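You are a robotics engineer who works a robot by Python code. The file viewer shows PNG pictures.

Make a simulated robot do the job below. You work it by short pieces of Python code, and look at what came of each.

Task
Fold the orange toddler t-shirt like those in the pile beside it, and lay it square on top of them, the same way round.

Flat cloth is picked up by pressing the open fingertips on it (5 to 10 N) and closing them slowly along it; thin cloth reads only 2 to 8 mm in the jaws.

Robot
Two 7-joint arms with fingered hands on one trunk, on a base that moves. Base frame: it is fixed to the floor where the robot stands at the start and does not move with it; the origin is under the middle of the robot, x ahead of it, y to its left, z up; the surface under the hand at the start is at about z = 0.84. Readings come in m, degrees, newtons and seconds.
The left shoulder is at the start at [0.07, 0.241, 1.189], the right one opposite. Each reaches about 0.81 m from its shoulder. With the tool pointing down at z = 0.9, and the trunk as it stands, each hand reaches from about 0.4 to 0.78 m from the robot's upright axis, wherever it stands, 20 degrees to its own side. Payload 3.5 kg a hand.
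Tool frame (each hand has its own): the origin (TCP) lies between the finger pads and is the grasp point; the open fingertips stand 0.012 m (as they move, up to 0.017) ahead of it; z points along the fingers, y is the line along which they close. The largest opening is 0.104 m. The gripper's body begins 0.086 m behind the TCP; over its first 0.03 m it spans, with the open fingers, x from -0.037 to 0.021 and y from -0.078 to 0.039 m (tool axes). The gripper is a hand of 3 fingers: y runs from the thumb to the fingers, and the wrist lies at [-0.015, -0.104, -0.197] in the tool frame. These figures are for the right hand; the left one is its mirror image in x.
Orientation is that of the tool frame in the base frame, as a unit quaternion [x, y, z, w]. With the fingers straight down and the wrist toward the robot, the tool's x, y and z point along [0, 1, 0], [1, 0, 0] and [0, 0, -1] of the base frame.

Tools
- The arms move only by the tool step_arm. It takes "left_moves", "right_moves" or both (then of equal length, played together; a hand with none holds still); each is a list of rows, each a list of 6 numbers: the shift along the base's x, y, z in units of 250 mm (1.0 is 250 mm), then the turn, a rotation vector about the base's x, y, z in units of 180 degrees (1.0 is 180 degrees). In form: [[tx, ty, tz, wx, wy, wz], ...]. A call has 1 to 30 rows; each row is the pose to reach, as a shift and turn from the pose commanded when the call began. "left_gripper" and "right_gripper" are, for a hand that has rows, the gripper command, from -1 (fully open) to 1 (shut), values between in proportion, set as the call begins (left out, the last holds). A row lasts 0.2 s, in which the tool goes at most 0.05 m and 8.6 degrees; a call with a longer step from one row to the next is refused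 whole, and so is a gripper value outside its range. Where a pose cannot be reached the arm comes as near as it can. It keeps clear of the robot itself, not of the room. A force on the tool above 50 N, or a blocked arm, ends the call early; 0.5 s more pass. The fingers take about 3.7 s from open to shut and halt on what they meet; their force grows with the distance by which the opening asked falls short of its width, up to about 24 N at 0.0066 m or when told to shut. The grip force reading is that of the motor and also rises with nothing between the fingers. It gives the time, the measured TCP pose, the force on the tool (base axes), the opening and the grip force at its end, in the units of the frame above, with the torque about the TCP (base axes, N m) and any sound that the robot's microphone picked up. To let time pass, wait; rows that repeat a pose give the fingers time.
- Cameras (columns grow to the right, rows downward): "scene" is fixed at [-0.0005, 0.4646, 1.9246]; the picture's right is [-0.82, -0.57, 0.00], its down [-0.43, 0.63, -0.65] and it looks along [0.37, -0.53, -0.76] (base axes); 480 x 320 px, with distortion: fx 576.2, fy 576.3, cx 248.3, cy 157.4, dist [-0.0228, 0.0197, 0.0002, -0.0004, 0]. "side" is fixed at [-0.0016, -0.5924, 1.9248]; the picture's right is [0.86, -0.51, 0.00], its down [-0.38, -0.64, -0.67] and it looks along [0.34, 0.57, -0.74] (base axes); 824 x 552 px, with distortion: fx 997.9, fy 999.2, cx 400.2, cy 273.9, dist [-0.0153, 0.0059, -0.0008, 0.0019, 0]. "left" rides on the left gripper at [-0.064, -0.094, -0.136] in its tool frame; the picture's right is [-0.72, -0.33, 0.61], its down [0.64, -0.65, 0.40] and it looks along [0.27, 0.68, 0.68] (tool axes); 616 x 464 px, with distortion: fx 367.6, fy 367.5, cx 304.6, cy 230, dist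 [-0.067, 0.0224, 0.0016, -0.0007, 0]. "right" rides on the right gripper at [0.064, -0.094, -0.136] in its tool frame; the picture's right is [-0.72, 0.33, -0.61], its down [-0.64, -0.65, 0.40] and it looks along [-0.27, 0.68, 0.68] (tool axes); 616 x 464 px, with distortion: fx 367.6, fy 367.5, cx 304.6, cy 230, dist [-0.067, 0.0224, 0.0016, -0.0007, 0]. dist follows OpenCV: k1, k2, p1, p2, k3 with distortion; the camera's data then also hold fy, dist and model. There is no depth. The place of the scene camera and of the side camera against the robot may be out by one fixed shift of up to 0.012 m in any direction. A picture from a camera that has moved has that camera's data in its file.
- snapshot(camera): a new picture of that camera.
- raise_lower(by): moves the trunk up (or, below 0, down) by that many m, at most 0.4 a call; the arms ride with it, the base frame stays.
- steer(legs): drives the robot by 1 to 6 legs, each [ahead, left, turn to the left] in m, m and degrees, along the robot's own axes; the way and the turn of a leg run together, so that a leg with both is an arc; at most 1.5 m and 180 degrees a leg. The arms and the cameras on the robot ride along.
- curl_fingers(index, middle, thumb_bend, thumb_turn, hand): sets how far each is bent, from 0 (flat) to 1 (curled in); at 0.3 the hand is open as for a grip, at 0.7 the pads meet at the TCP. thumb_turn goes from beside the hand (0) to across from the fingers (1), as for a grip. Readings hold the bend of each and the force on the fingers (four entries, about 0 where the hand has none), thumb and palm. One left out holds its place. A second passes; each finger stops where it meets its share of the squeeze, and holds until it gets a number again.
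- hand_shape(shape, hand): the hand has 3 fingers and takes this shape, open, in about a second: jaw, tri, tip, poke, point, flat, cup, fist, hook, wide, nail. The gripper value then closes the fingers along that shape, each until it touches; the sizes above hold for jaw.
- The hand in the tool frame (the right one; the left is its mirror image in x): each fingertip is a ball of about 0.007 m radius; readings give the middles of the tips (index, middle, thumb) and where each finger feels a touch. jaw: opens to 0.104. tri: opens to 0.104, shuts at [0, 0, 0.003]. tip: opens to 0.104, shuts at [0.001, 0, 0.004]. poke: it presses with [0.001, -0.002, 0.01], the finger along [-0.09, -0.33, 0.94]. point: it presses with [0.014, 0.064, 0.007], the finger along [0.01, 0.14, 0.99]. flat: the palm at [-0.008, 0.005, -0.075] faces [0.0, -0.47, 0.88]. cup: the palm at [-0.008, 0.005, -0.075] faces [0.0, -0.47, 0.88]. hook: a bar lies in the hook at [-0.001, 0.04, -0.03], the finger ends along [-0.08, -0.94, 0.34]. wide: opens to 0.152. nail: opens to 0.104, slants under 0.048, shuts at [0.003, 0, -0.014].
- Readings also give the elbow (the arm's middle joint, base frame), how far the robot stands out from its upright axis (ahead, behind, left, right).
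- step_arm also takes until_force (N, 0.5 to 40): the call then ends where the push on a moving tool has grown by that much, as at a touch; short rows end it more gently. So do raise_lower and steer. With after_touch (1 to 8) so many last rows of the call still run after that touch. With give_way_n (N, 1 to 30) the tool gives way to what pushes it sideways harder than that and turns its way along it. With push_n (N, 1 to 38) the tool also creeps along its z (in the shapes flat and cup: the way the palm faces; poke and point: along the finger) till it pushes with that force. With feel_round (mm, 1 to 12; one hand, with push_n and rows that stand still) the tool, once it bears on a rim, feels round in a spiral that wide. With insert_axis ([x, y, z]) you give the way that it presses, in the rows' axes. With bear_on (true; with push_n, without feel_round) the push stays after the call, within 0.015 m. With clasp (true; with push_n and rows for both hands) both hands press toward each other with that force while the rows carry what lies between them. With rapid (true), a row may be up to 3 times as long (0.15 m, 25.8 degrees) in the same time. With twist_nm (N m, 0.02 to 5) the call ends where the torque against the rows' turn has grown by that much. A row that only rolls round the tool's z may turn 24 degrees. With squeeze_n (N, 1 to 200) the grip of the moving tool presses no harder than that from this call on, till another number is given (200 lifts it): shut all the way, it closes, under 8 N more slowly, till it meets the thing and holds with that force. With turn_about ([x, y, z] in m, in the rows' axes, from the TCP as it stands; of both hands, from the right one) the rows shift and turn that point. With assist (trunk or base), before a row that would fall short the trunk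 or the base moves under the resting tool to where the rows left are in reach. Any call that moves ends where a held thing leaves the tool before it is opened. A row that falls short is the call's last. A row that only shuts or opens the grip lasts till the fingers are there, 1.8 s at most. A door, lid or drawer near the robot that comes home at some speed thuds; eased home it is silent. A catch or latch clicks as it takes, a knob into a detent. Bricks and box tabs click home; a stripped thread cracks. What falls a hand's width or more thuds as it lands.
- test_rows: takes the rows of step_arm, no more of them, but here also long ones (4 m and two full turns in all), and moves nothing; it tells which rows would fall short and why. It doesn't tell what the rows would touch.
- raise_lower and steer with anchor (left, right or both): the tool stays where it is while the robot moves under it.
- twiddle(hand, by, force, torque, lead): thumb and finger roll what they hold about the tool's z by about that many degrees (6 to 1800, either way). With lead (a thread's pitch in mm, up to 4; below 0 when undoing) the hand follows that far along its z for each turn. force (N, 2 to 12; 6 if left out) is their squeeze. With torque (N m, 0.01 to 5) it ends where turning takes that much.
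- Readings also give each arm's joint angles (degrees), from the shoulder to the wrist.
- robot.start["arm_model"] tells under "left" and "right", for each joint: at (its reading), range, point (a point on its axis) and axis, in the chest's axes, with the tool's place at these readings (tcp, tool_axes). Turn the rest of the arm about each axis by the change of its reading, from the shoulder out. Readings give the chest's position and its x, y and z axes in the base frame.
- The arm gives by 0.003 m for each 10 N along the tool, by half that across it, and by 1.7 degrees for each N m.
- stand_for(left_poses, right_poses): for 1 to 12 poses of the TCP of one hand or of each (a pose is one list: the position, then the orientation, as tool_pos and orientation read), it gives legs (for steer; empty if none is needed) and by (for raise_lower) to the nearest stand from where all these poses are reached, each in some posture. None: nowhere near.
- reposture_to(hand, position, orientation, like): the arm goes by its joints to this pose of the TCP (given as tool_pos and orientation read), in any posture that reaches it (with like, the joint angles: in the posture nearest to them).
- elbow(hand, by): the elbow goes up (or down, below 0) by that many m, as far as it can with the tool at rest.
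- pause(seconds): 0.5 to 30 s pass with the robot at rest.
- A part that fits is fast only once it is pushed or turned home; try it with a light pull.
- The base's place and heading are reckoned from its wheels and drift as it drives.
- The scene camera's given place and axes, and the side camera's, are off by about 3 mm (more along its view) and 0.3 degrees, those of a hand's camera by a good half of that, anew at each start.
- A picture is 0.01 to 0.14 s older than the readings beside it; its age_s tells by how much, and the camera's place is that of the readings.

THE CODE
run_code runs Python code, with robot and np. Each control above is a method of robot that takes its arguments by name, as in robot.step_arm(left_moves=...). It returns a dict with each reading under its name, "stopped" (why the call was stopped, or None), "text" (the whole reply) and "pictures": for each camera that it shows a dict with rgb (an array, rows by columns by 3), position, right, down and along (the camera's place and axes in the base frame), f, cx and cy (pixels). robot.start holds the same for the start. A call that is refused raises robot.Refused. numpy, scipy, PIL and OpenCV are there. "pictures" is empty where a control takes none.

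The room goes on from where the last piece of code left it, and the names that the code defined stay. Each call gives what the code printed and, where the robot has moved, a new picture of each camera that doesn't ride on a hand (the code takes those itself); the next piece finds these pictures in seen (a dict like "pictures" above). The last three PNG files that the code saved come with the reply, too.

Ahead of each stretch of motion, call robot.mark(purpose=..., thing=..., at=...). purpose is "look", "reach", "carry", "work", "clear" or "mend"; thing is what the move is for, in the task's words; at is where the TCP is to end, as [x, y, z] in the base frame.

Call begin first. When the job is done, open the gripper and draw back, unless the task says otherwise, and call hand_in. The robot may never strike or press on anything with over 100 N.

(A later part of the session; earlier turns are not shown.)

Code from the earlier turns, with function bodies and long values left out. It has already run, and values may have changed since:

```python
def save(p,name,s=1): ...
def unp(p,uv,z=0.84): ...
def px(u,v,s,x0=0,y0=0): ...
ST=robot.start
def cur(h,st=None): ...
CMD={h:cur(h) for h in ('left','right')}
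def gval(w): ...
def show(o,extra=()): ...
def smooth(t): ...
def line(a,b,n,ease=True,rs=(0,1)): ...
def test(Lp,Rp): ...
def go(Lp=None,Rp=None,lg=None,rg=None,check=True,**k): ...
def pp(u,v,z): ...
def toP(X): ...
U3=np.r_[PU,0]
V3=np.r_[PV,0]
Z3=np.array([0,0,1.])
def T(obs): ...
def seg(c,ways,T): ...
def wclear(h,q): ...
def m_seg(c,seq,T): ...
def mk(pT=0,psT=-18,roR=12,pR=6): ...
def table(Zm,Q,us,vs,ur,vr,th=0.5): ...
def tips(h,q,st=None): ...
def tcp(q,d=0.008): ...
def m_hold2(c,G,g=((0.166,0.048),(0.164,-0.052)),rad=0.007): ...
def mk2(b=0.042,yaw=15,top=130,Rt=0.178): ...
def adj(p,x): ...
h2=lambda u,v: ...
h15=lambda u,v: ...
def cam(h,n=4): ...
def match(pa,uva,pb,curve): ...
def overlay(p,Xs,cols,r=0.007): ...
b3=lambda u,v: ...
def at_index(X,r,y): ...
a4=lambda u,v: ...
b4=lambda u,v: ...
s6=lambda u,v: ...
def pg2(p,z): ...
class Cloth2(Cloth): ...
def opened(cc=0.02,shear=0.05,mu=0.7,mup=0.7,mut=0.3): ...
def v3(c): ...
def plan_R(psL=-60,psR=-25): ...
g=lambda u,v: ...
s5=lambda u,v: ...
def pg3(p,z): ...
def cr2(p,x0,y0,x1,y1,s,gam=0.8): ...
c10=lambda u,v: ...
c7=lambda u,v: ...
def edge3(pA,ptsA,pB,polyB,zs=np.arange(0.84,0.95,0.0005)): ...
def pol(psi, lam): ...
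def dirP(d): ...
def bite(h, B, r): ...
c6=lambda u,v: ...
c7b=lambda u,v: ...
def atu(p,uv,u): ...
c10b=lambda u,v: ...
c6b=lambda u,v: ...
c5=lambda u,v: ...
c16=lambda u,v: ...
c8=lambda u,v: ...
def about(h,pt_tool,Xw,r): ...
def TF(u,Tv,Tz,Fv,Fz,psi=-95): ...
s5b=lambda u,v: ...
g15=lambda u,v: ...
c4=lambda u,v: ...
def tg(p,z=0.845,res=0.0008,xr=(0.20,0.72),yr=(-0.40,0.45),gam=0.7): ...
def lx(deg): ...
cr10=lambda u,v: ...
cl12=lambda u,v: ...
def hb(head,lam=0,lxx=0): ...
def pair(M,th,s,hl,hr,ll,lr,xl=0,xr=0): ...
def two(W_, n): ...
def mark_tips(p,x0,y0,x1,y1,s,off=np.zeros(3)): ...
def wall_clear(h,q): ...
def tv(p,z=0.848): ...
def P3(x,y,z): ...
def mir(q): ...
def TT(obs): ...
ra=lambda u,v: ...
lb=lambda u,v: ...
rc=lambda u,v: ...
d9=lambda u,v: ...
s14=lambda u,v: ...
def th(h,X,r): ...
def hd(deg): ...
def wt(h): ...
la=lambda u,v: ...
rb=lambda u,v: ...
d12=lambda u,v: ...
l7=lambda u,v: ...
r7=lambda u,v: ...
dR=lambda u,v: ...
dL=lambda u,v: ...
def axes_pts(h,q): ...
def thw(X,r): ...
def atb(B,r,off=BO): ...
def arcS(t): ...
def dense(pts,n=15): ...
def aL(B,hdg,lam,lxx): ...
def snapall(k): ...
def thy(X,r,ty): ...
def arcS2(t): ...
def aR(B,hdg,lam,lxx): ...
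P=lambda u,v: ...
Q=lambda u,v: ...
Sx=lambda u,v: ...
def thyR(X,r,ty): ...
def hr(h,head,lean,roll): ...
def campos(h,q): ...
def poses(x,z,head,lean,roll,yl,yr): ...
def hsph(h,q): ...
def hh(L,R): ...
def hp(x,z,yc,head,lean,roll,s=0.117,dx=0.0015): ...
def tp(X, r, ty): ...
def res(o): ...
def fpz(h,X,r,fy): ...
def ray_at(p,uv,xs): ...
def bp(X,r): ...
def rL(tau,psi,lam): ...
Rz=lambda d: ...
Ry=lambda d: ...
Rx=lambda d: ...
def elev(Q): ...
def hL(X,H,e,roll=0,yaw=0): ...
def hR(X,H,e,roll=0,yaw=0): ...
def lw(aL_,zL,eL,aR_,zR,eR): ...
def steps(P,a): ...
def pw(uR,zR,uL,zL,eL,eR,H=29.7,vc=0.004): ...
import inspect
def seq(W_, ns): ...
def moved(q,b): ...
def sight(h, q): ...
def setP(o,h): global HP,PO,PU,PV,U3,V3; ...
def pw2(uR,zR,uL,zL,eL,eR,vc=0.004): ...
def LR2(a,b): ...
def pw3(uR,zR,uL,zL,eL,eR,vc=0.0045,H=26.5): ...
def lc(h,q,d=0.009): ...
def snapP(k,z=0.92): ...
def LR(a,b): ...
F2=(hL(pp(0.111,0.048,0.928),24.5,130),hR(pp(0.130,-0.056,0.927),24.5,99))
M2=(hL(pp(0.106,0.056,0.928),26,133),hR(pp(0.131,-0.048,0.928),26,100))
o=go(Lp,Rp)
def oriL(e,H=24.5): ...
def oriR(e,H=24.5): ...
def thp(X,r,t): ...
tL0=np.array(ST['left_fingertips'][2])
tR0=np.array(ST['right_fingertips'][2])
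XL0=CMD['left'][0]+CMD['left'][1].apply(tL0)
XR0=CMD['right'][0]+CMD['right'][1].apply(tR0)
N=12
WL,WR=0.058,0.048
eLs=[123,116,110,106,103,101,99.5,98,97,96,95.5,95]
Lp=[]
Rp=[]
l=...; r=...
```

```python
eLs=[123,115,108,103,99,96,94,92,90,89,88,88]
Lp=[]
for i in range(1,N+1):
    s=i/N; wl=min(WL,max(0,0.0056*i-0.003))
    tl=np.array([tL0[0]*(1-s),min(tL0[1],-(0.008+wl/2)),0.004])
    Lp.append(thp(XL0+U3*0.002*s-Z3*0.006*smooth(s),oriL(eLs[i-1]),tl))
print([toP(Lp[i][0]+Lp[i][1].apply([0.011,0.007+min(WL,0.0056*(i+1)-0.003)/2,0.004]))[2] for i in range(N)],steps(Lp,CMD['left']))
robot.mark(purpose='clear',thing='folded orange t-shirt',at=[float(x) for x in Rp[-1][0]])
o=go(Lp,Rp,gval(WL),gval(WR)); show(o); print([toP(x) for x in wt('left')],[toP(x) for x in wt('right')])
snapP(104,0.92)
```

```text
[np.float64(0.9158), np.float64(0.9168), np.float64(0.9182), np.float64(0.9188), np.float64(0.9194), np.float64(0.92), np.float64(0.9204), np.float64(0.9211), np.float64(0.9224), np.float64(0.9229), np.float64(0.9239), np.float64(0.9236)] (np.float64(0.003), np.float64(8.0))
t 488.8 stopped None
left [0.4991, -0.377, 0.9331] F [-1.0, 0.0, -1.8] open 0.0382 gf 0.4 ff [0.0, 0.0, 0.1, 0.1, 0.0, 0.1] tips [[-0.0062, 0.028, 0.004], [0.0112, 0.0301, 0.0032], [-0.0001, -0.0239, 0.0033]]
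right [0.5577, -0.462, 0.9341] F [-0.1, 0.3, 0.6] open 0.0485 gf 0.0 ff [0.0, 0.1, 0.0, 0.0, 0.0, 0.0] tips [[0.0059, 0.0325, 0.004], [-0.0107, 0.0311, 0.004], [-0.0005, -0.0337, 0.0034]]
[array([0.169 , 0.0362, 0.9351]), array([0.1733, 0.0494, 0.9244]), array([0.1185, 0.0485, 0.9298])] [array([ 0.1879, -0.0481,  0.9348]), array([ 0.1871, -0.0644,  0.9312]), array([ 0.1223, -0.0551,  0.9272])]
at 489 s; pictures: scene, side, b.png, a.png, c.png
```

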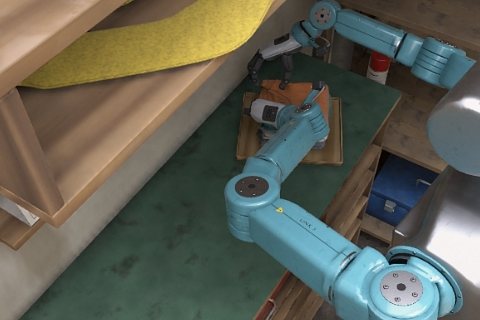

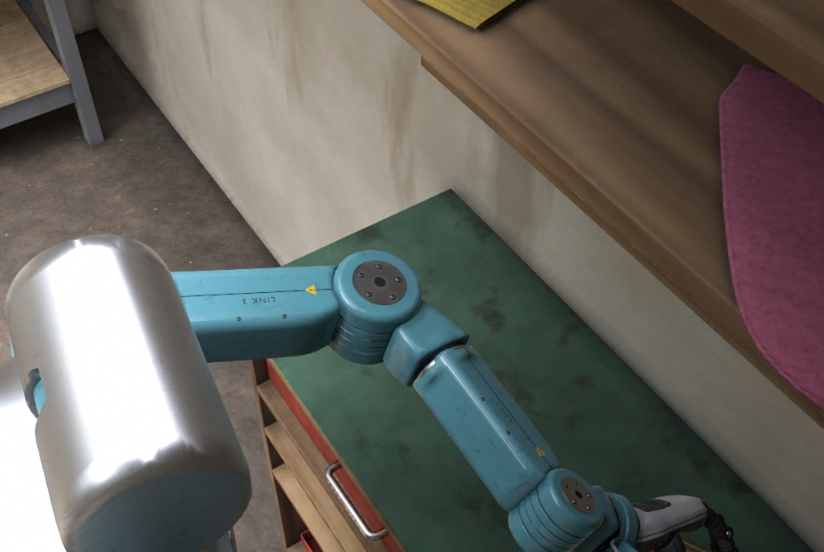

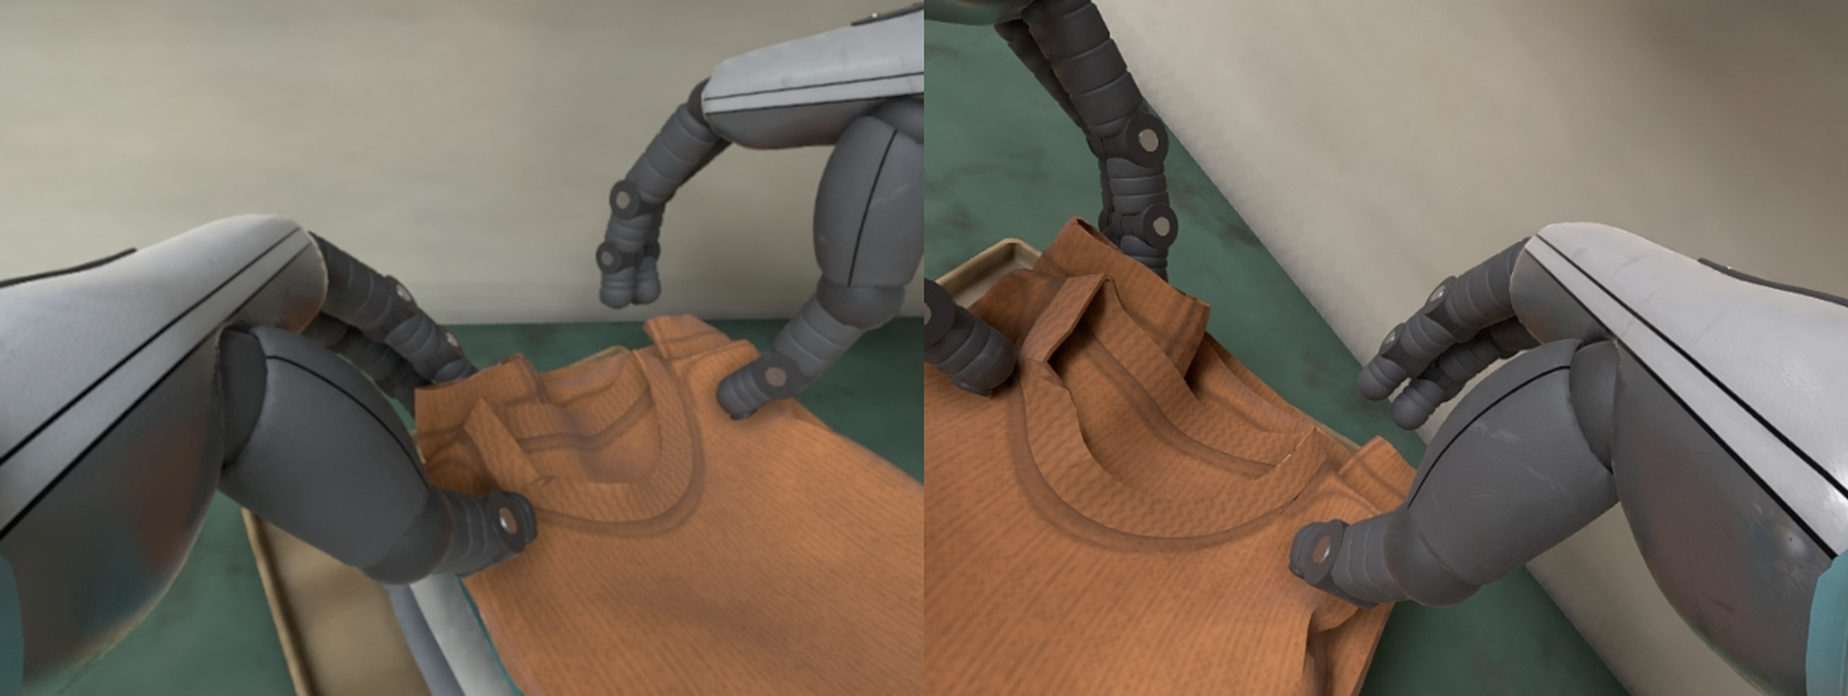

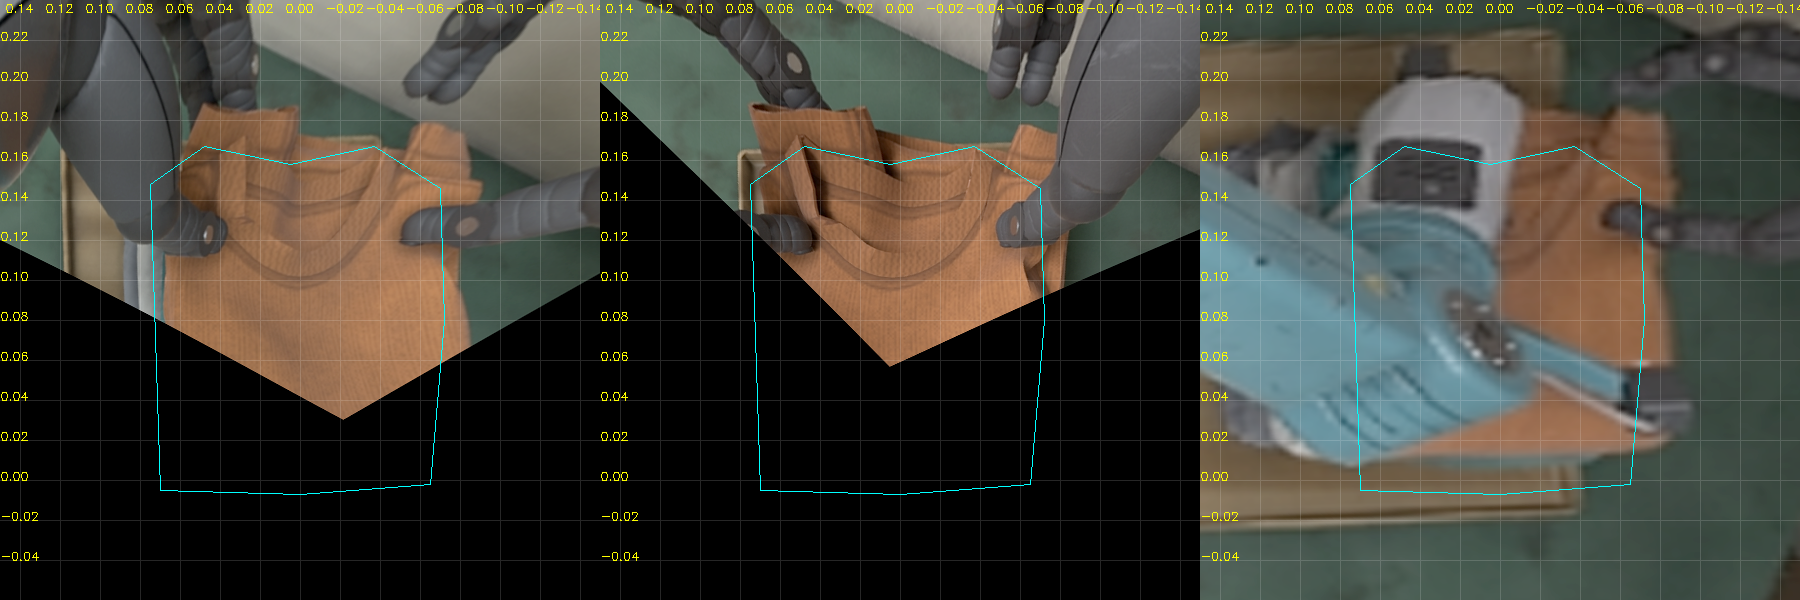

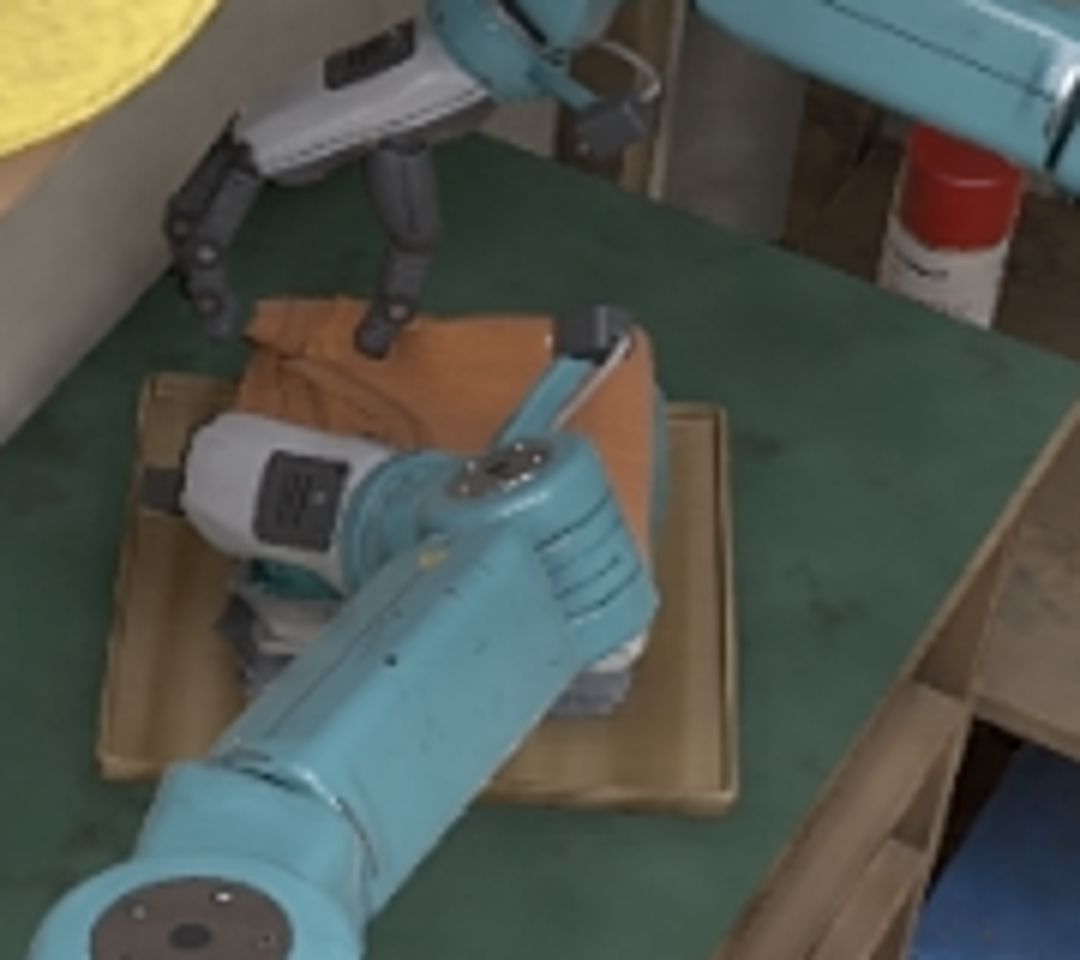

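```python
o2=robot.snapshot(camera='left'); print(o2['text'][:900])
save(cr2(pl104,250,190,580,440,5,0.8),'a.png'); save(cr2(pr104,0,120,350,440,5,0.8),'b.png')
```

```text
taken
at 489 s; pictures: a.png, b.png
```

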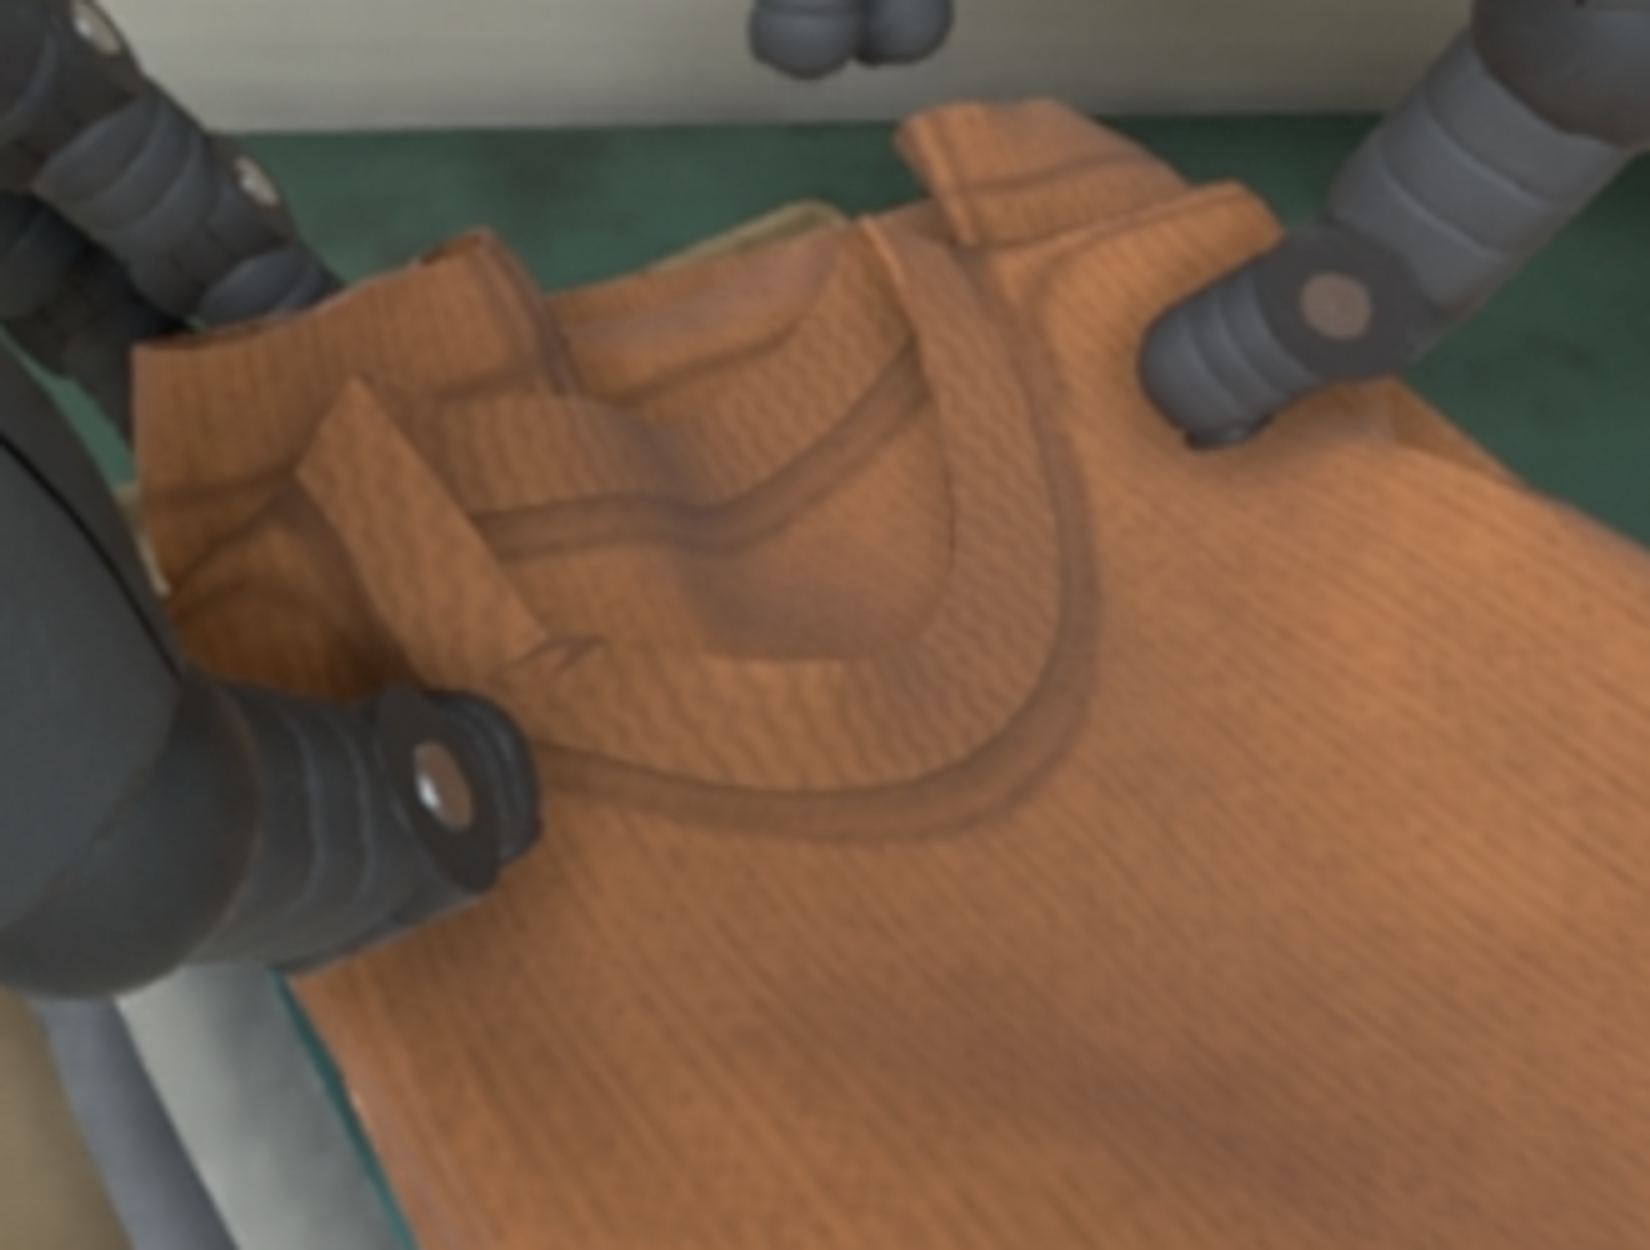

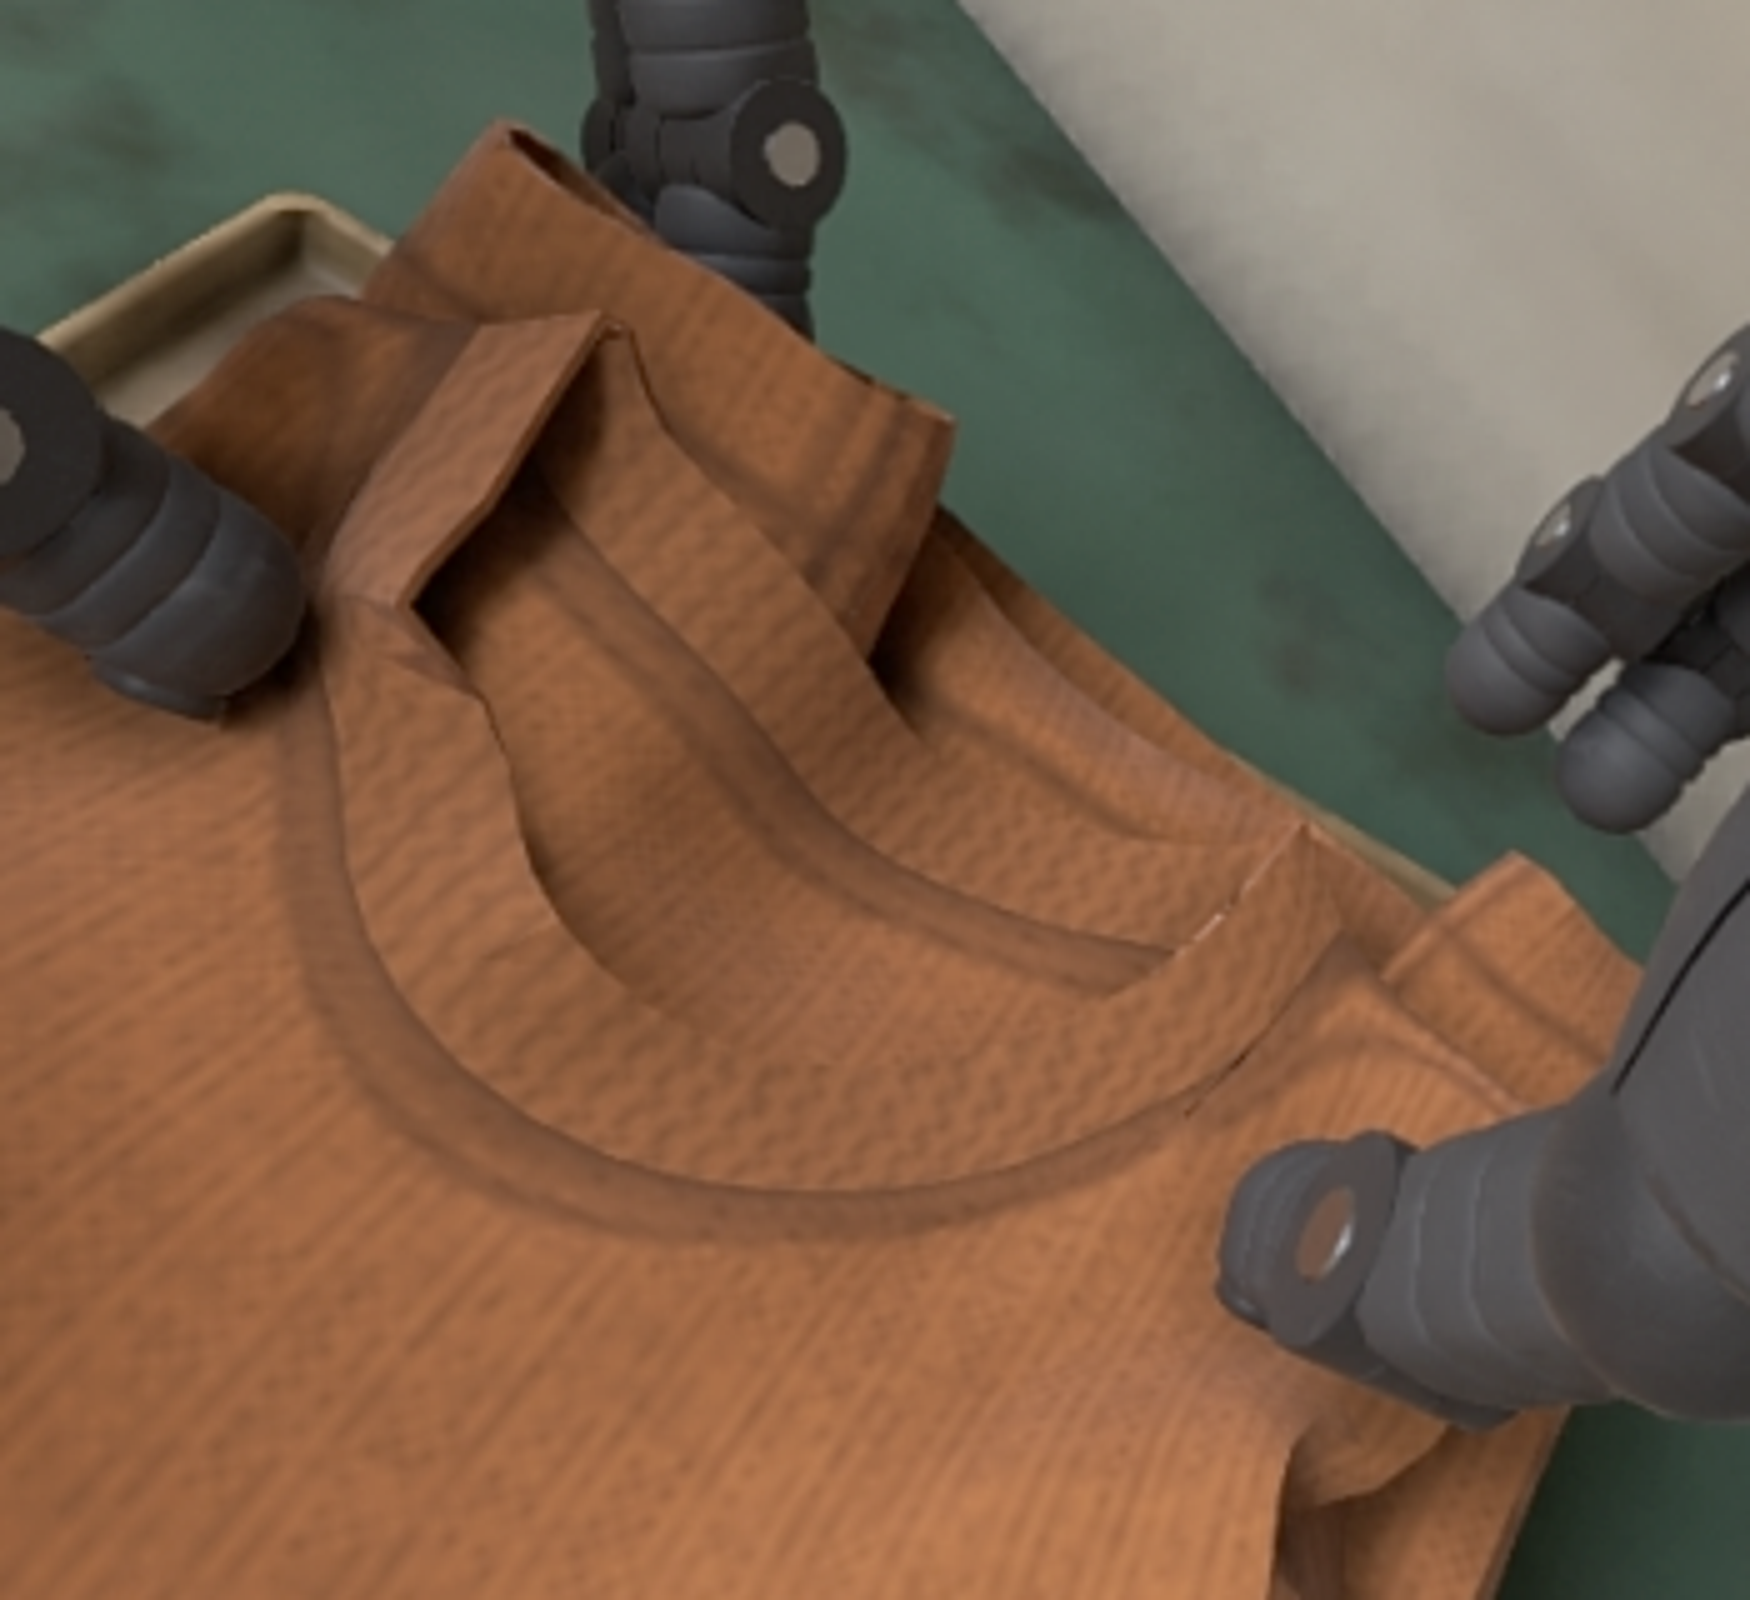

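```python
def LR(a,b): return T([(pl104,px(*a,5,250,190)),(pr104,px(*b,5,0,120))])
for n,a,b in [('L collar tip',(356,378),(600,313)),('L collar base',(297,470),(478,328)),('R collar tip',(865,218),(1305,823)),('neck corner',(545,637),(412,600)),('flap end',(487,230),(950,418)),('hem L fold',(135,350),(505,125)),('hem R flap',(935,110),(1512,855)),('R flap seam base',(975,245),(1392,980)),('front neck',(985,750),(890,1185)),('L shoulder',(175,590),(325,298))]:
    print(n,*LR(a,b))
print(toP(unp(pl104,px(1050,100,5,250,190),0.925)[0]),toP(unp(pl104,px(1240,183,5,250,190),0.93)[0]))
print(ST['left_contact_force'],ST['right_contact_force'],ST['left_moment'],ST['right_moment'],ST.get('left_touch'),ST.get('right_touch'))
print(toP(pl104['position']),toP(pr104['position']))
```

```text
L collar tip [0.1517 0.0397 0.9448] [0.0003 0.0003]
L collar base [0.148  0.0479 0.9392] [0.0006 0.0006]
R collar tip [ 0.1615 -0.0372  0.9255] [0.0003 0.0003]
neck corner [0.1247 0.035  0.9343] [0.0002 0.0002]
flap end [0.1695 0.0132 0.9385] [0.0002 0.0002]
hem L fold [0.1623 0.0579 0.9473] [0.0006 0.0006]
hem R flap [ 0.1721 -0.058   0.9266] [0.0006 0.0006]
R flap seam base [ 0.157  -0.0536  0.9174] [0.0004 0.0004]
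front neck [ 0.1163 -0.0213  0.8944] [0.0057 0.0057]
L shoulder [0.1466 0.062  0.9319] [0.0001 0.0001]
[ 0.1688 -0.0754  0.925 ] [ 0.1419 -0.0785  0.93  ]
[-1.0, 0.0, -1.8] [-0.1, 0.3, 0.6] [-0.14, -0.28, 0.0] [-0.05, 0.04, -0.05] None None
[0.0482 0.1013 1.0749] [ 0.0445 -0.02    1.0703]
at 489 s; pictures: none, as the robot has not moved
```

```python
tL0=np.array(ST['left_fingertips'][2]); tR0=np.array(ST['right_fingertips'][2])
XL0=CMD['left'][0]+CMD['left'][1].apply(tL0); XR0=CMD['right'][0]+CMD['right'][1].apply(tR0)
N=7; WL=0.062; Lp=[];Rp=[]
for i in range(1,N+1):
    s=i/N; wl=min(WL,0.036+0.0056*i)
    tl=np.array([0,min(tL0[1],-(0.006+wl/2)),0.0035])
    Lp.append(thp(XL0-Z3*0.007*smooth(s),oriL(88-4*smooth(s)),tl))
    Rp.append(thp(XR0-Z3*0.006*smooth(s),oriR(84-3*smooth(s)),tR0))
robot.mark(purpose='work',thing='top half of the folded t-shirt',at=[float(x) for x in Rp[-1][0]+U3*0.016])
o=go(Lp,Rp,gval(WL),None); show(o); print([toP(x) for x in wt('left')],[toP(x) for x in wt('right')]); print(o['left_moment'],o['right_moment'])
snapP(105,0.92)
```

```text
t 490.8 stopped None
left [0.5108, -0.3729, 0.9295] F [-1.2, 0.3, -0.5] open 0.0615 gf 0.1 ff [0.1, 0.1, 0.1, 0.1, 0.0, 0.0] tips [[-0.0057, 0.0375, 0.0035], [0.0102, 0.0386, 0.0036], [0.0002, -0.0391, 0.0031]]
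right [0.5569, -0.4624, 0.93] F [0.0, 0.2, 1.8] open 0.048 gf 0.1 ff [0.0, 0.1, 0.0, 0.0, 0.0, 0.0] tips [[0.0059, 0.0325, 0.004], [-0.0107, 0.0311, 0.004], [0.0001, -0.0323, 0.0025]]
[array([0.1906, 0.0341, 0.9343]), array([0.1944, 0.0457, 0.9241]), array([0.1161, 0.049 , 0.9231])] [array([ 0.187 , -0.048 ,  0.9322]), array([ 0.1863, -0.0643,  0.9286]), array([ 0.123 , -0.0547,  0.9228])]
[-0.16, -0.16, -0.05] [-0.07, 0.11, -0.02]
at 491 s; pictures: scene, side, b.png, a.png, c.png
```

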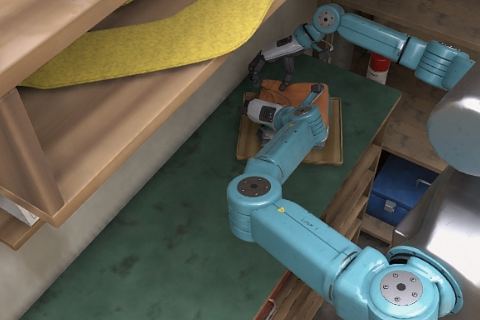

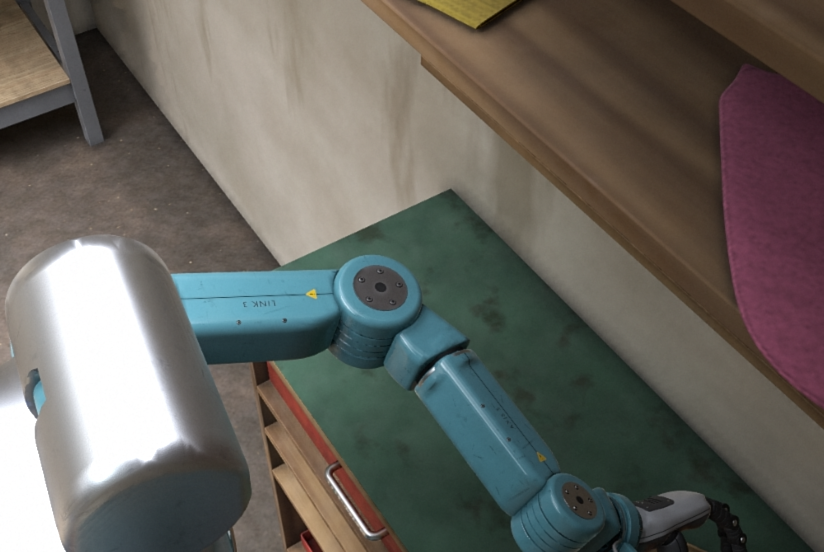

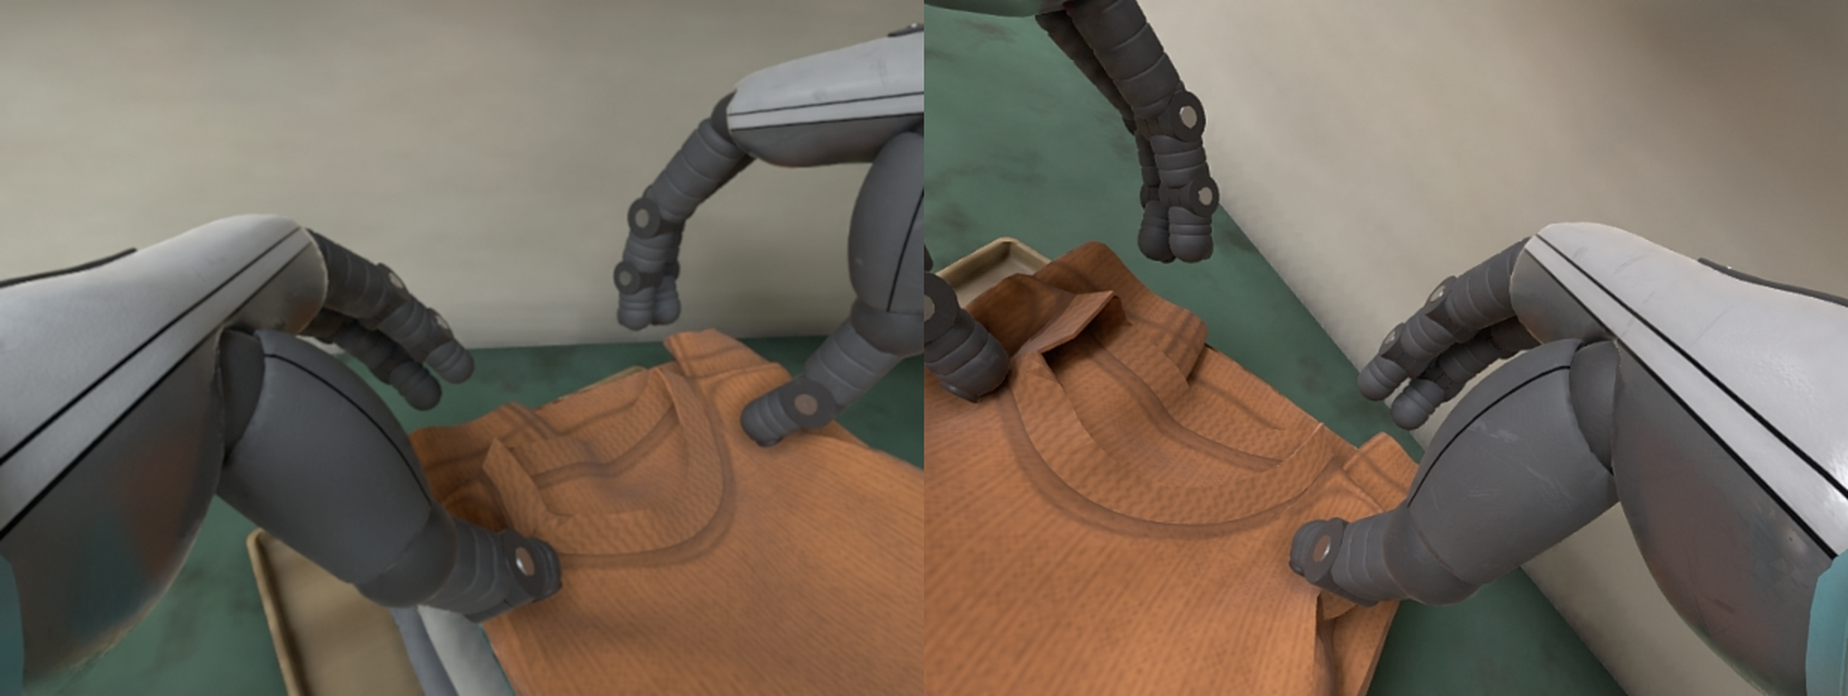

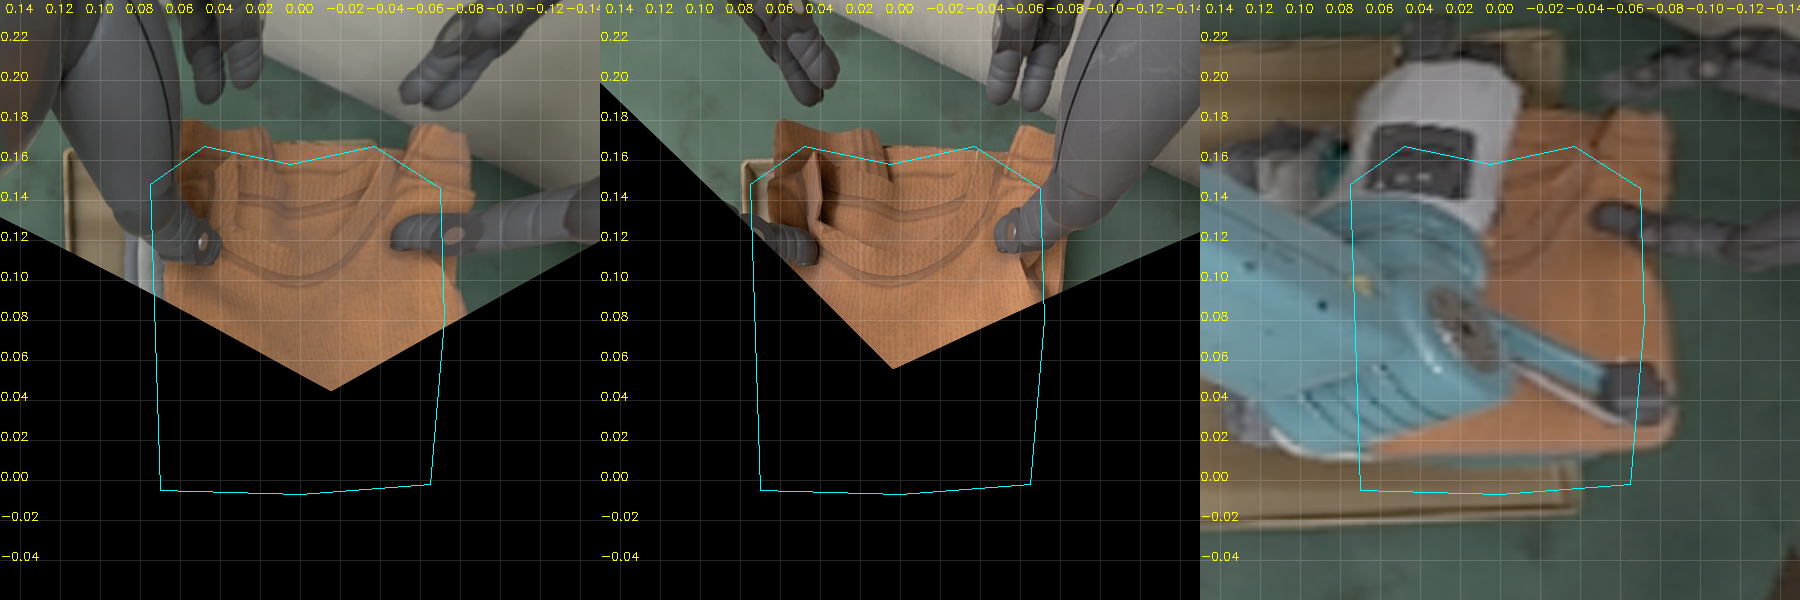

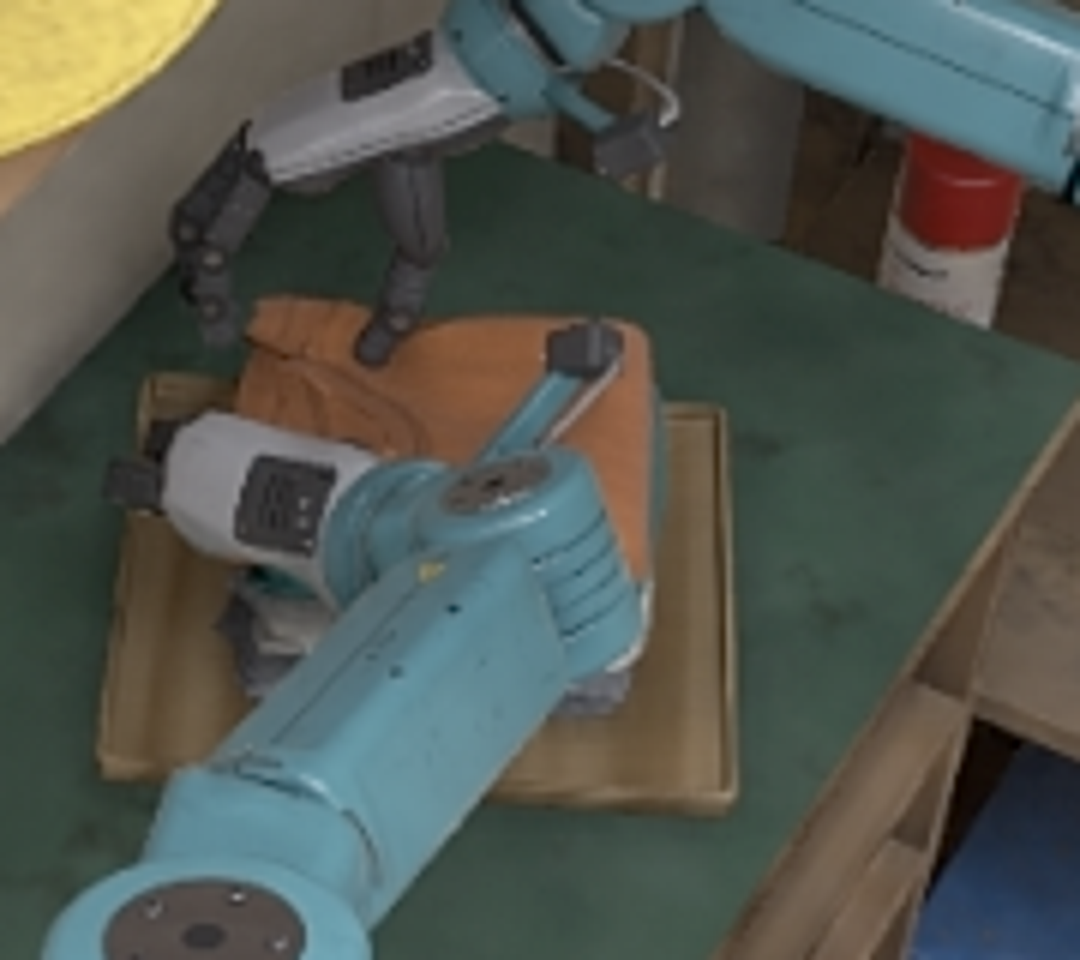

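```python
L1=(CMD['left'][0]+U3*0.012-Z3*0.0012,CMD['left'][1]); R1=(CMD['right'][0]+U3*0.010-Z3*0.0012,CMD['right'][1])
print(np.round(lc('right',R1),3))
o=go(line(CMD['left'],L1,5),line(CMD['right'],R1,5)); show(o); print([toP(x) for x in wt('left')],[toP(x) for x in wt('right')]); print(o['left_moment'],o['right_moment'])
snapP(106,0.92)
```

```text
[0.076 0.116]
t 492.4 stopped None
left [0.5215, -0.3678, 0.9285] F [-1.4, 0.3, -0.1] open 0.0612 gf 0.0 ff [0.0, 0.1, 0.1, 0.0, 0.1, 0.0] tips [[-0.0057, 0.0375, 0.0035], [0.0102, 0.0386, 0.0036], [0.0004, -0.0393, 0.0032]]
right [0.5656, -0.4571, 0.929] F [-1.1, -0.6, 2.1] open 0.049 gf 0.0 ff [0.0, 0.0, 0.0, 0.0, 0.0, 0.0] tips [[0.0059, 0.0325, 0.004], [-0.0107, 0.0311, 0.004], [0.0001, -0.0325, 0.0027]]
[array([0.2025, 0.0337, 0.9333]), array([0.2062, 0.0454, 0.923 ]), array([0.1277, 0.0487, 0.9219])] [array([ 0.1971, -0.0473,  0.9315]), array([ 0.1965, -0.0636,  0.9278]), array([ 0.133 , -0.054 ,  0.9213])]
[-0.14, -0.16, -0.04] [-0.05, 0.08, -0.01]
at 492 s; pictures: scene, side, b.png, a.png, c.png
```

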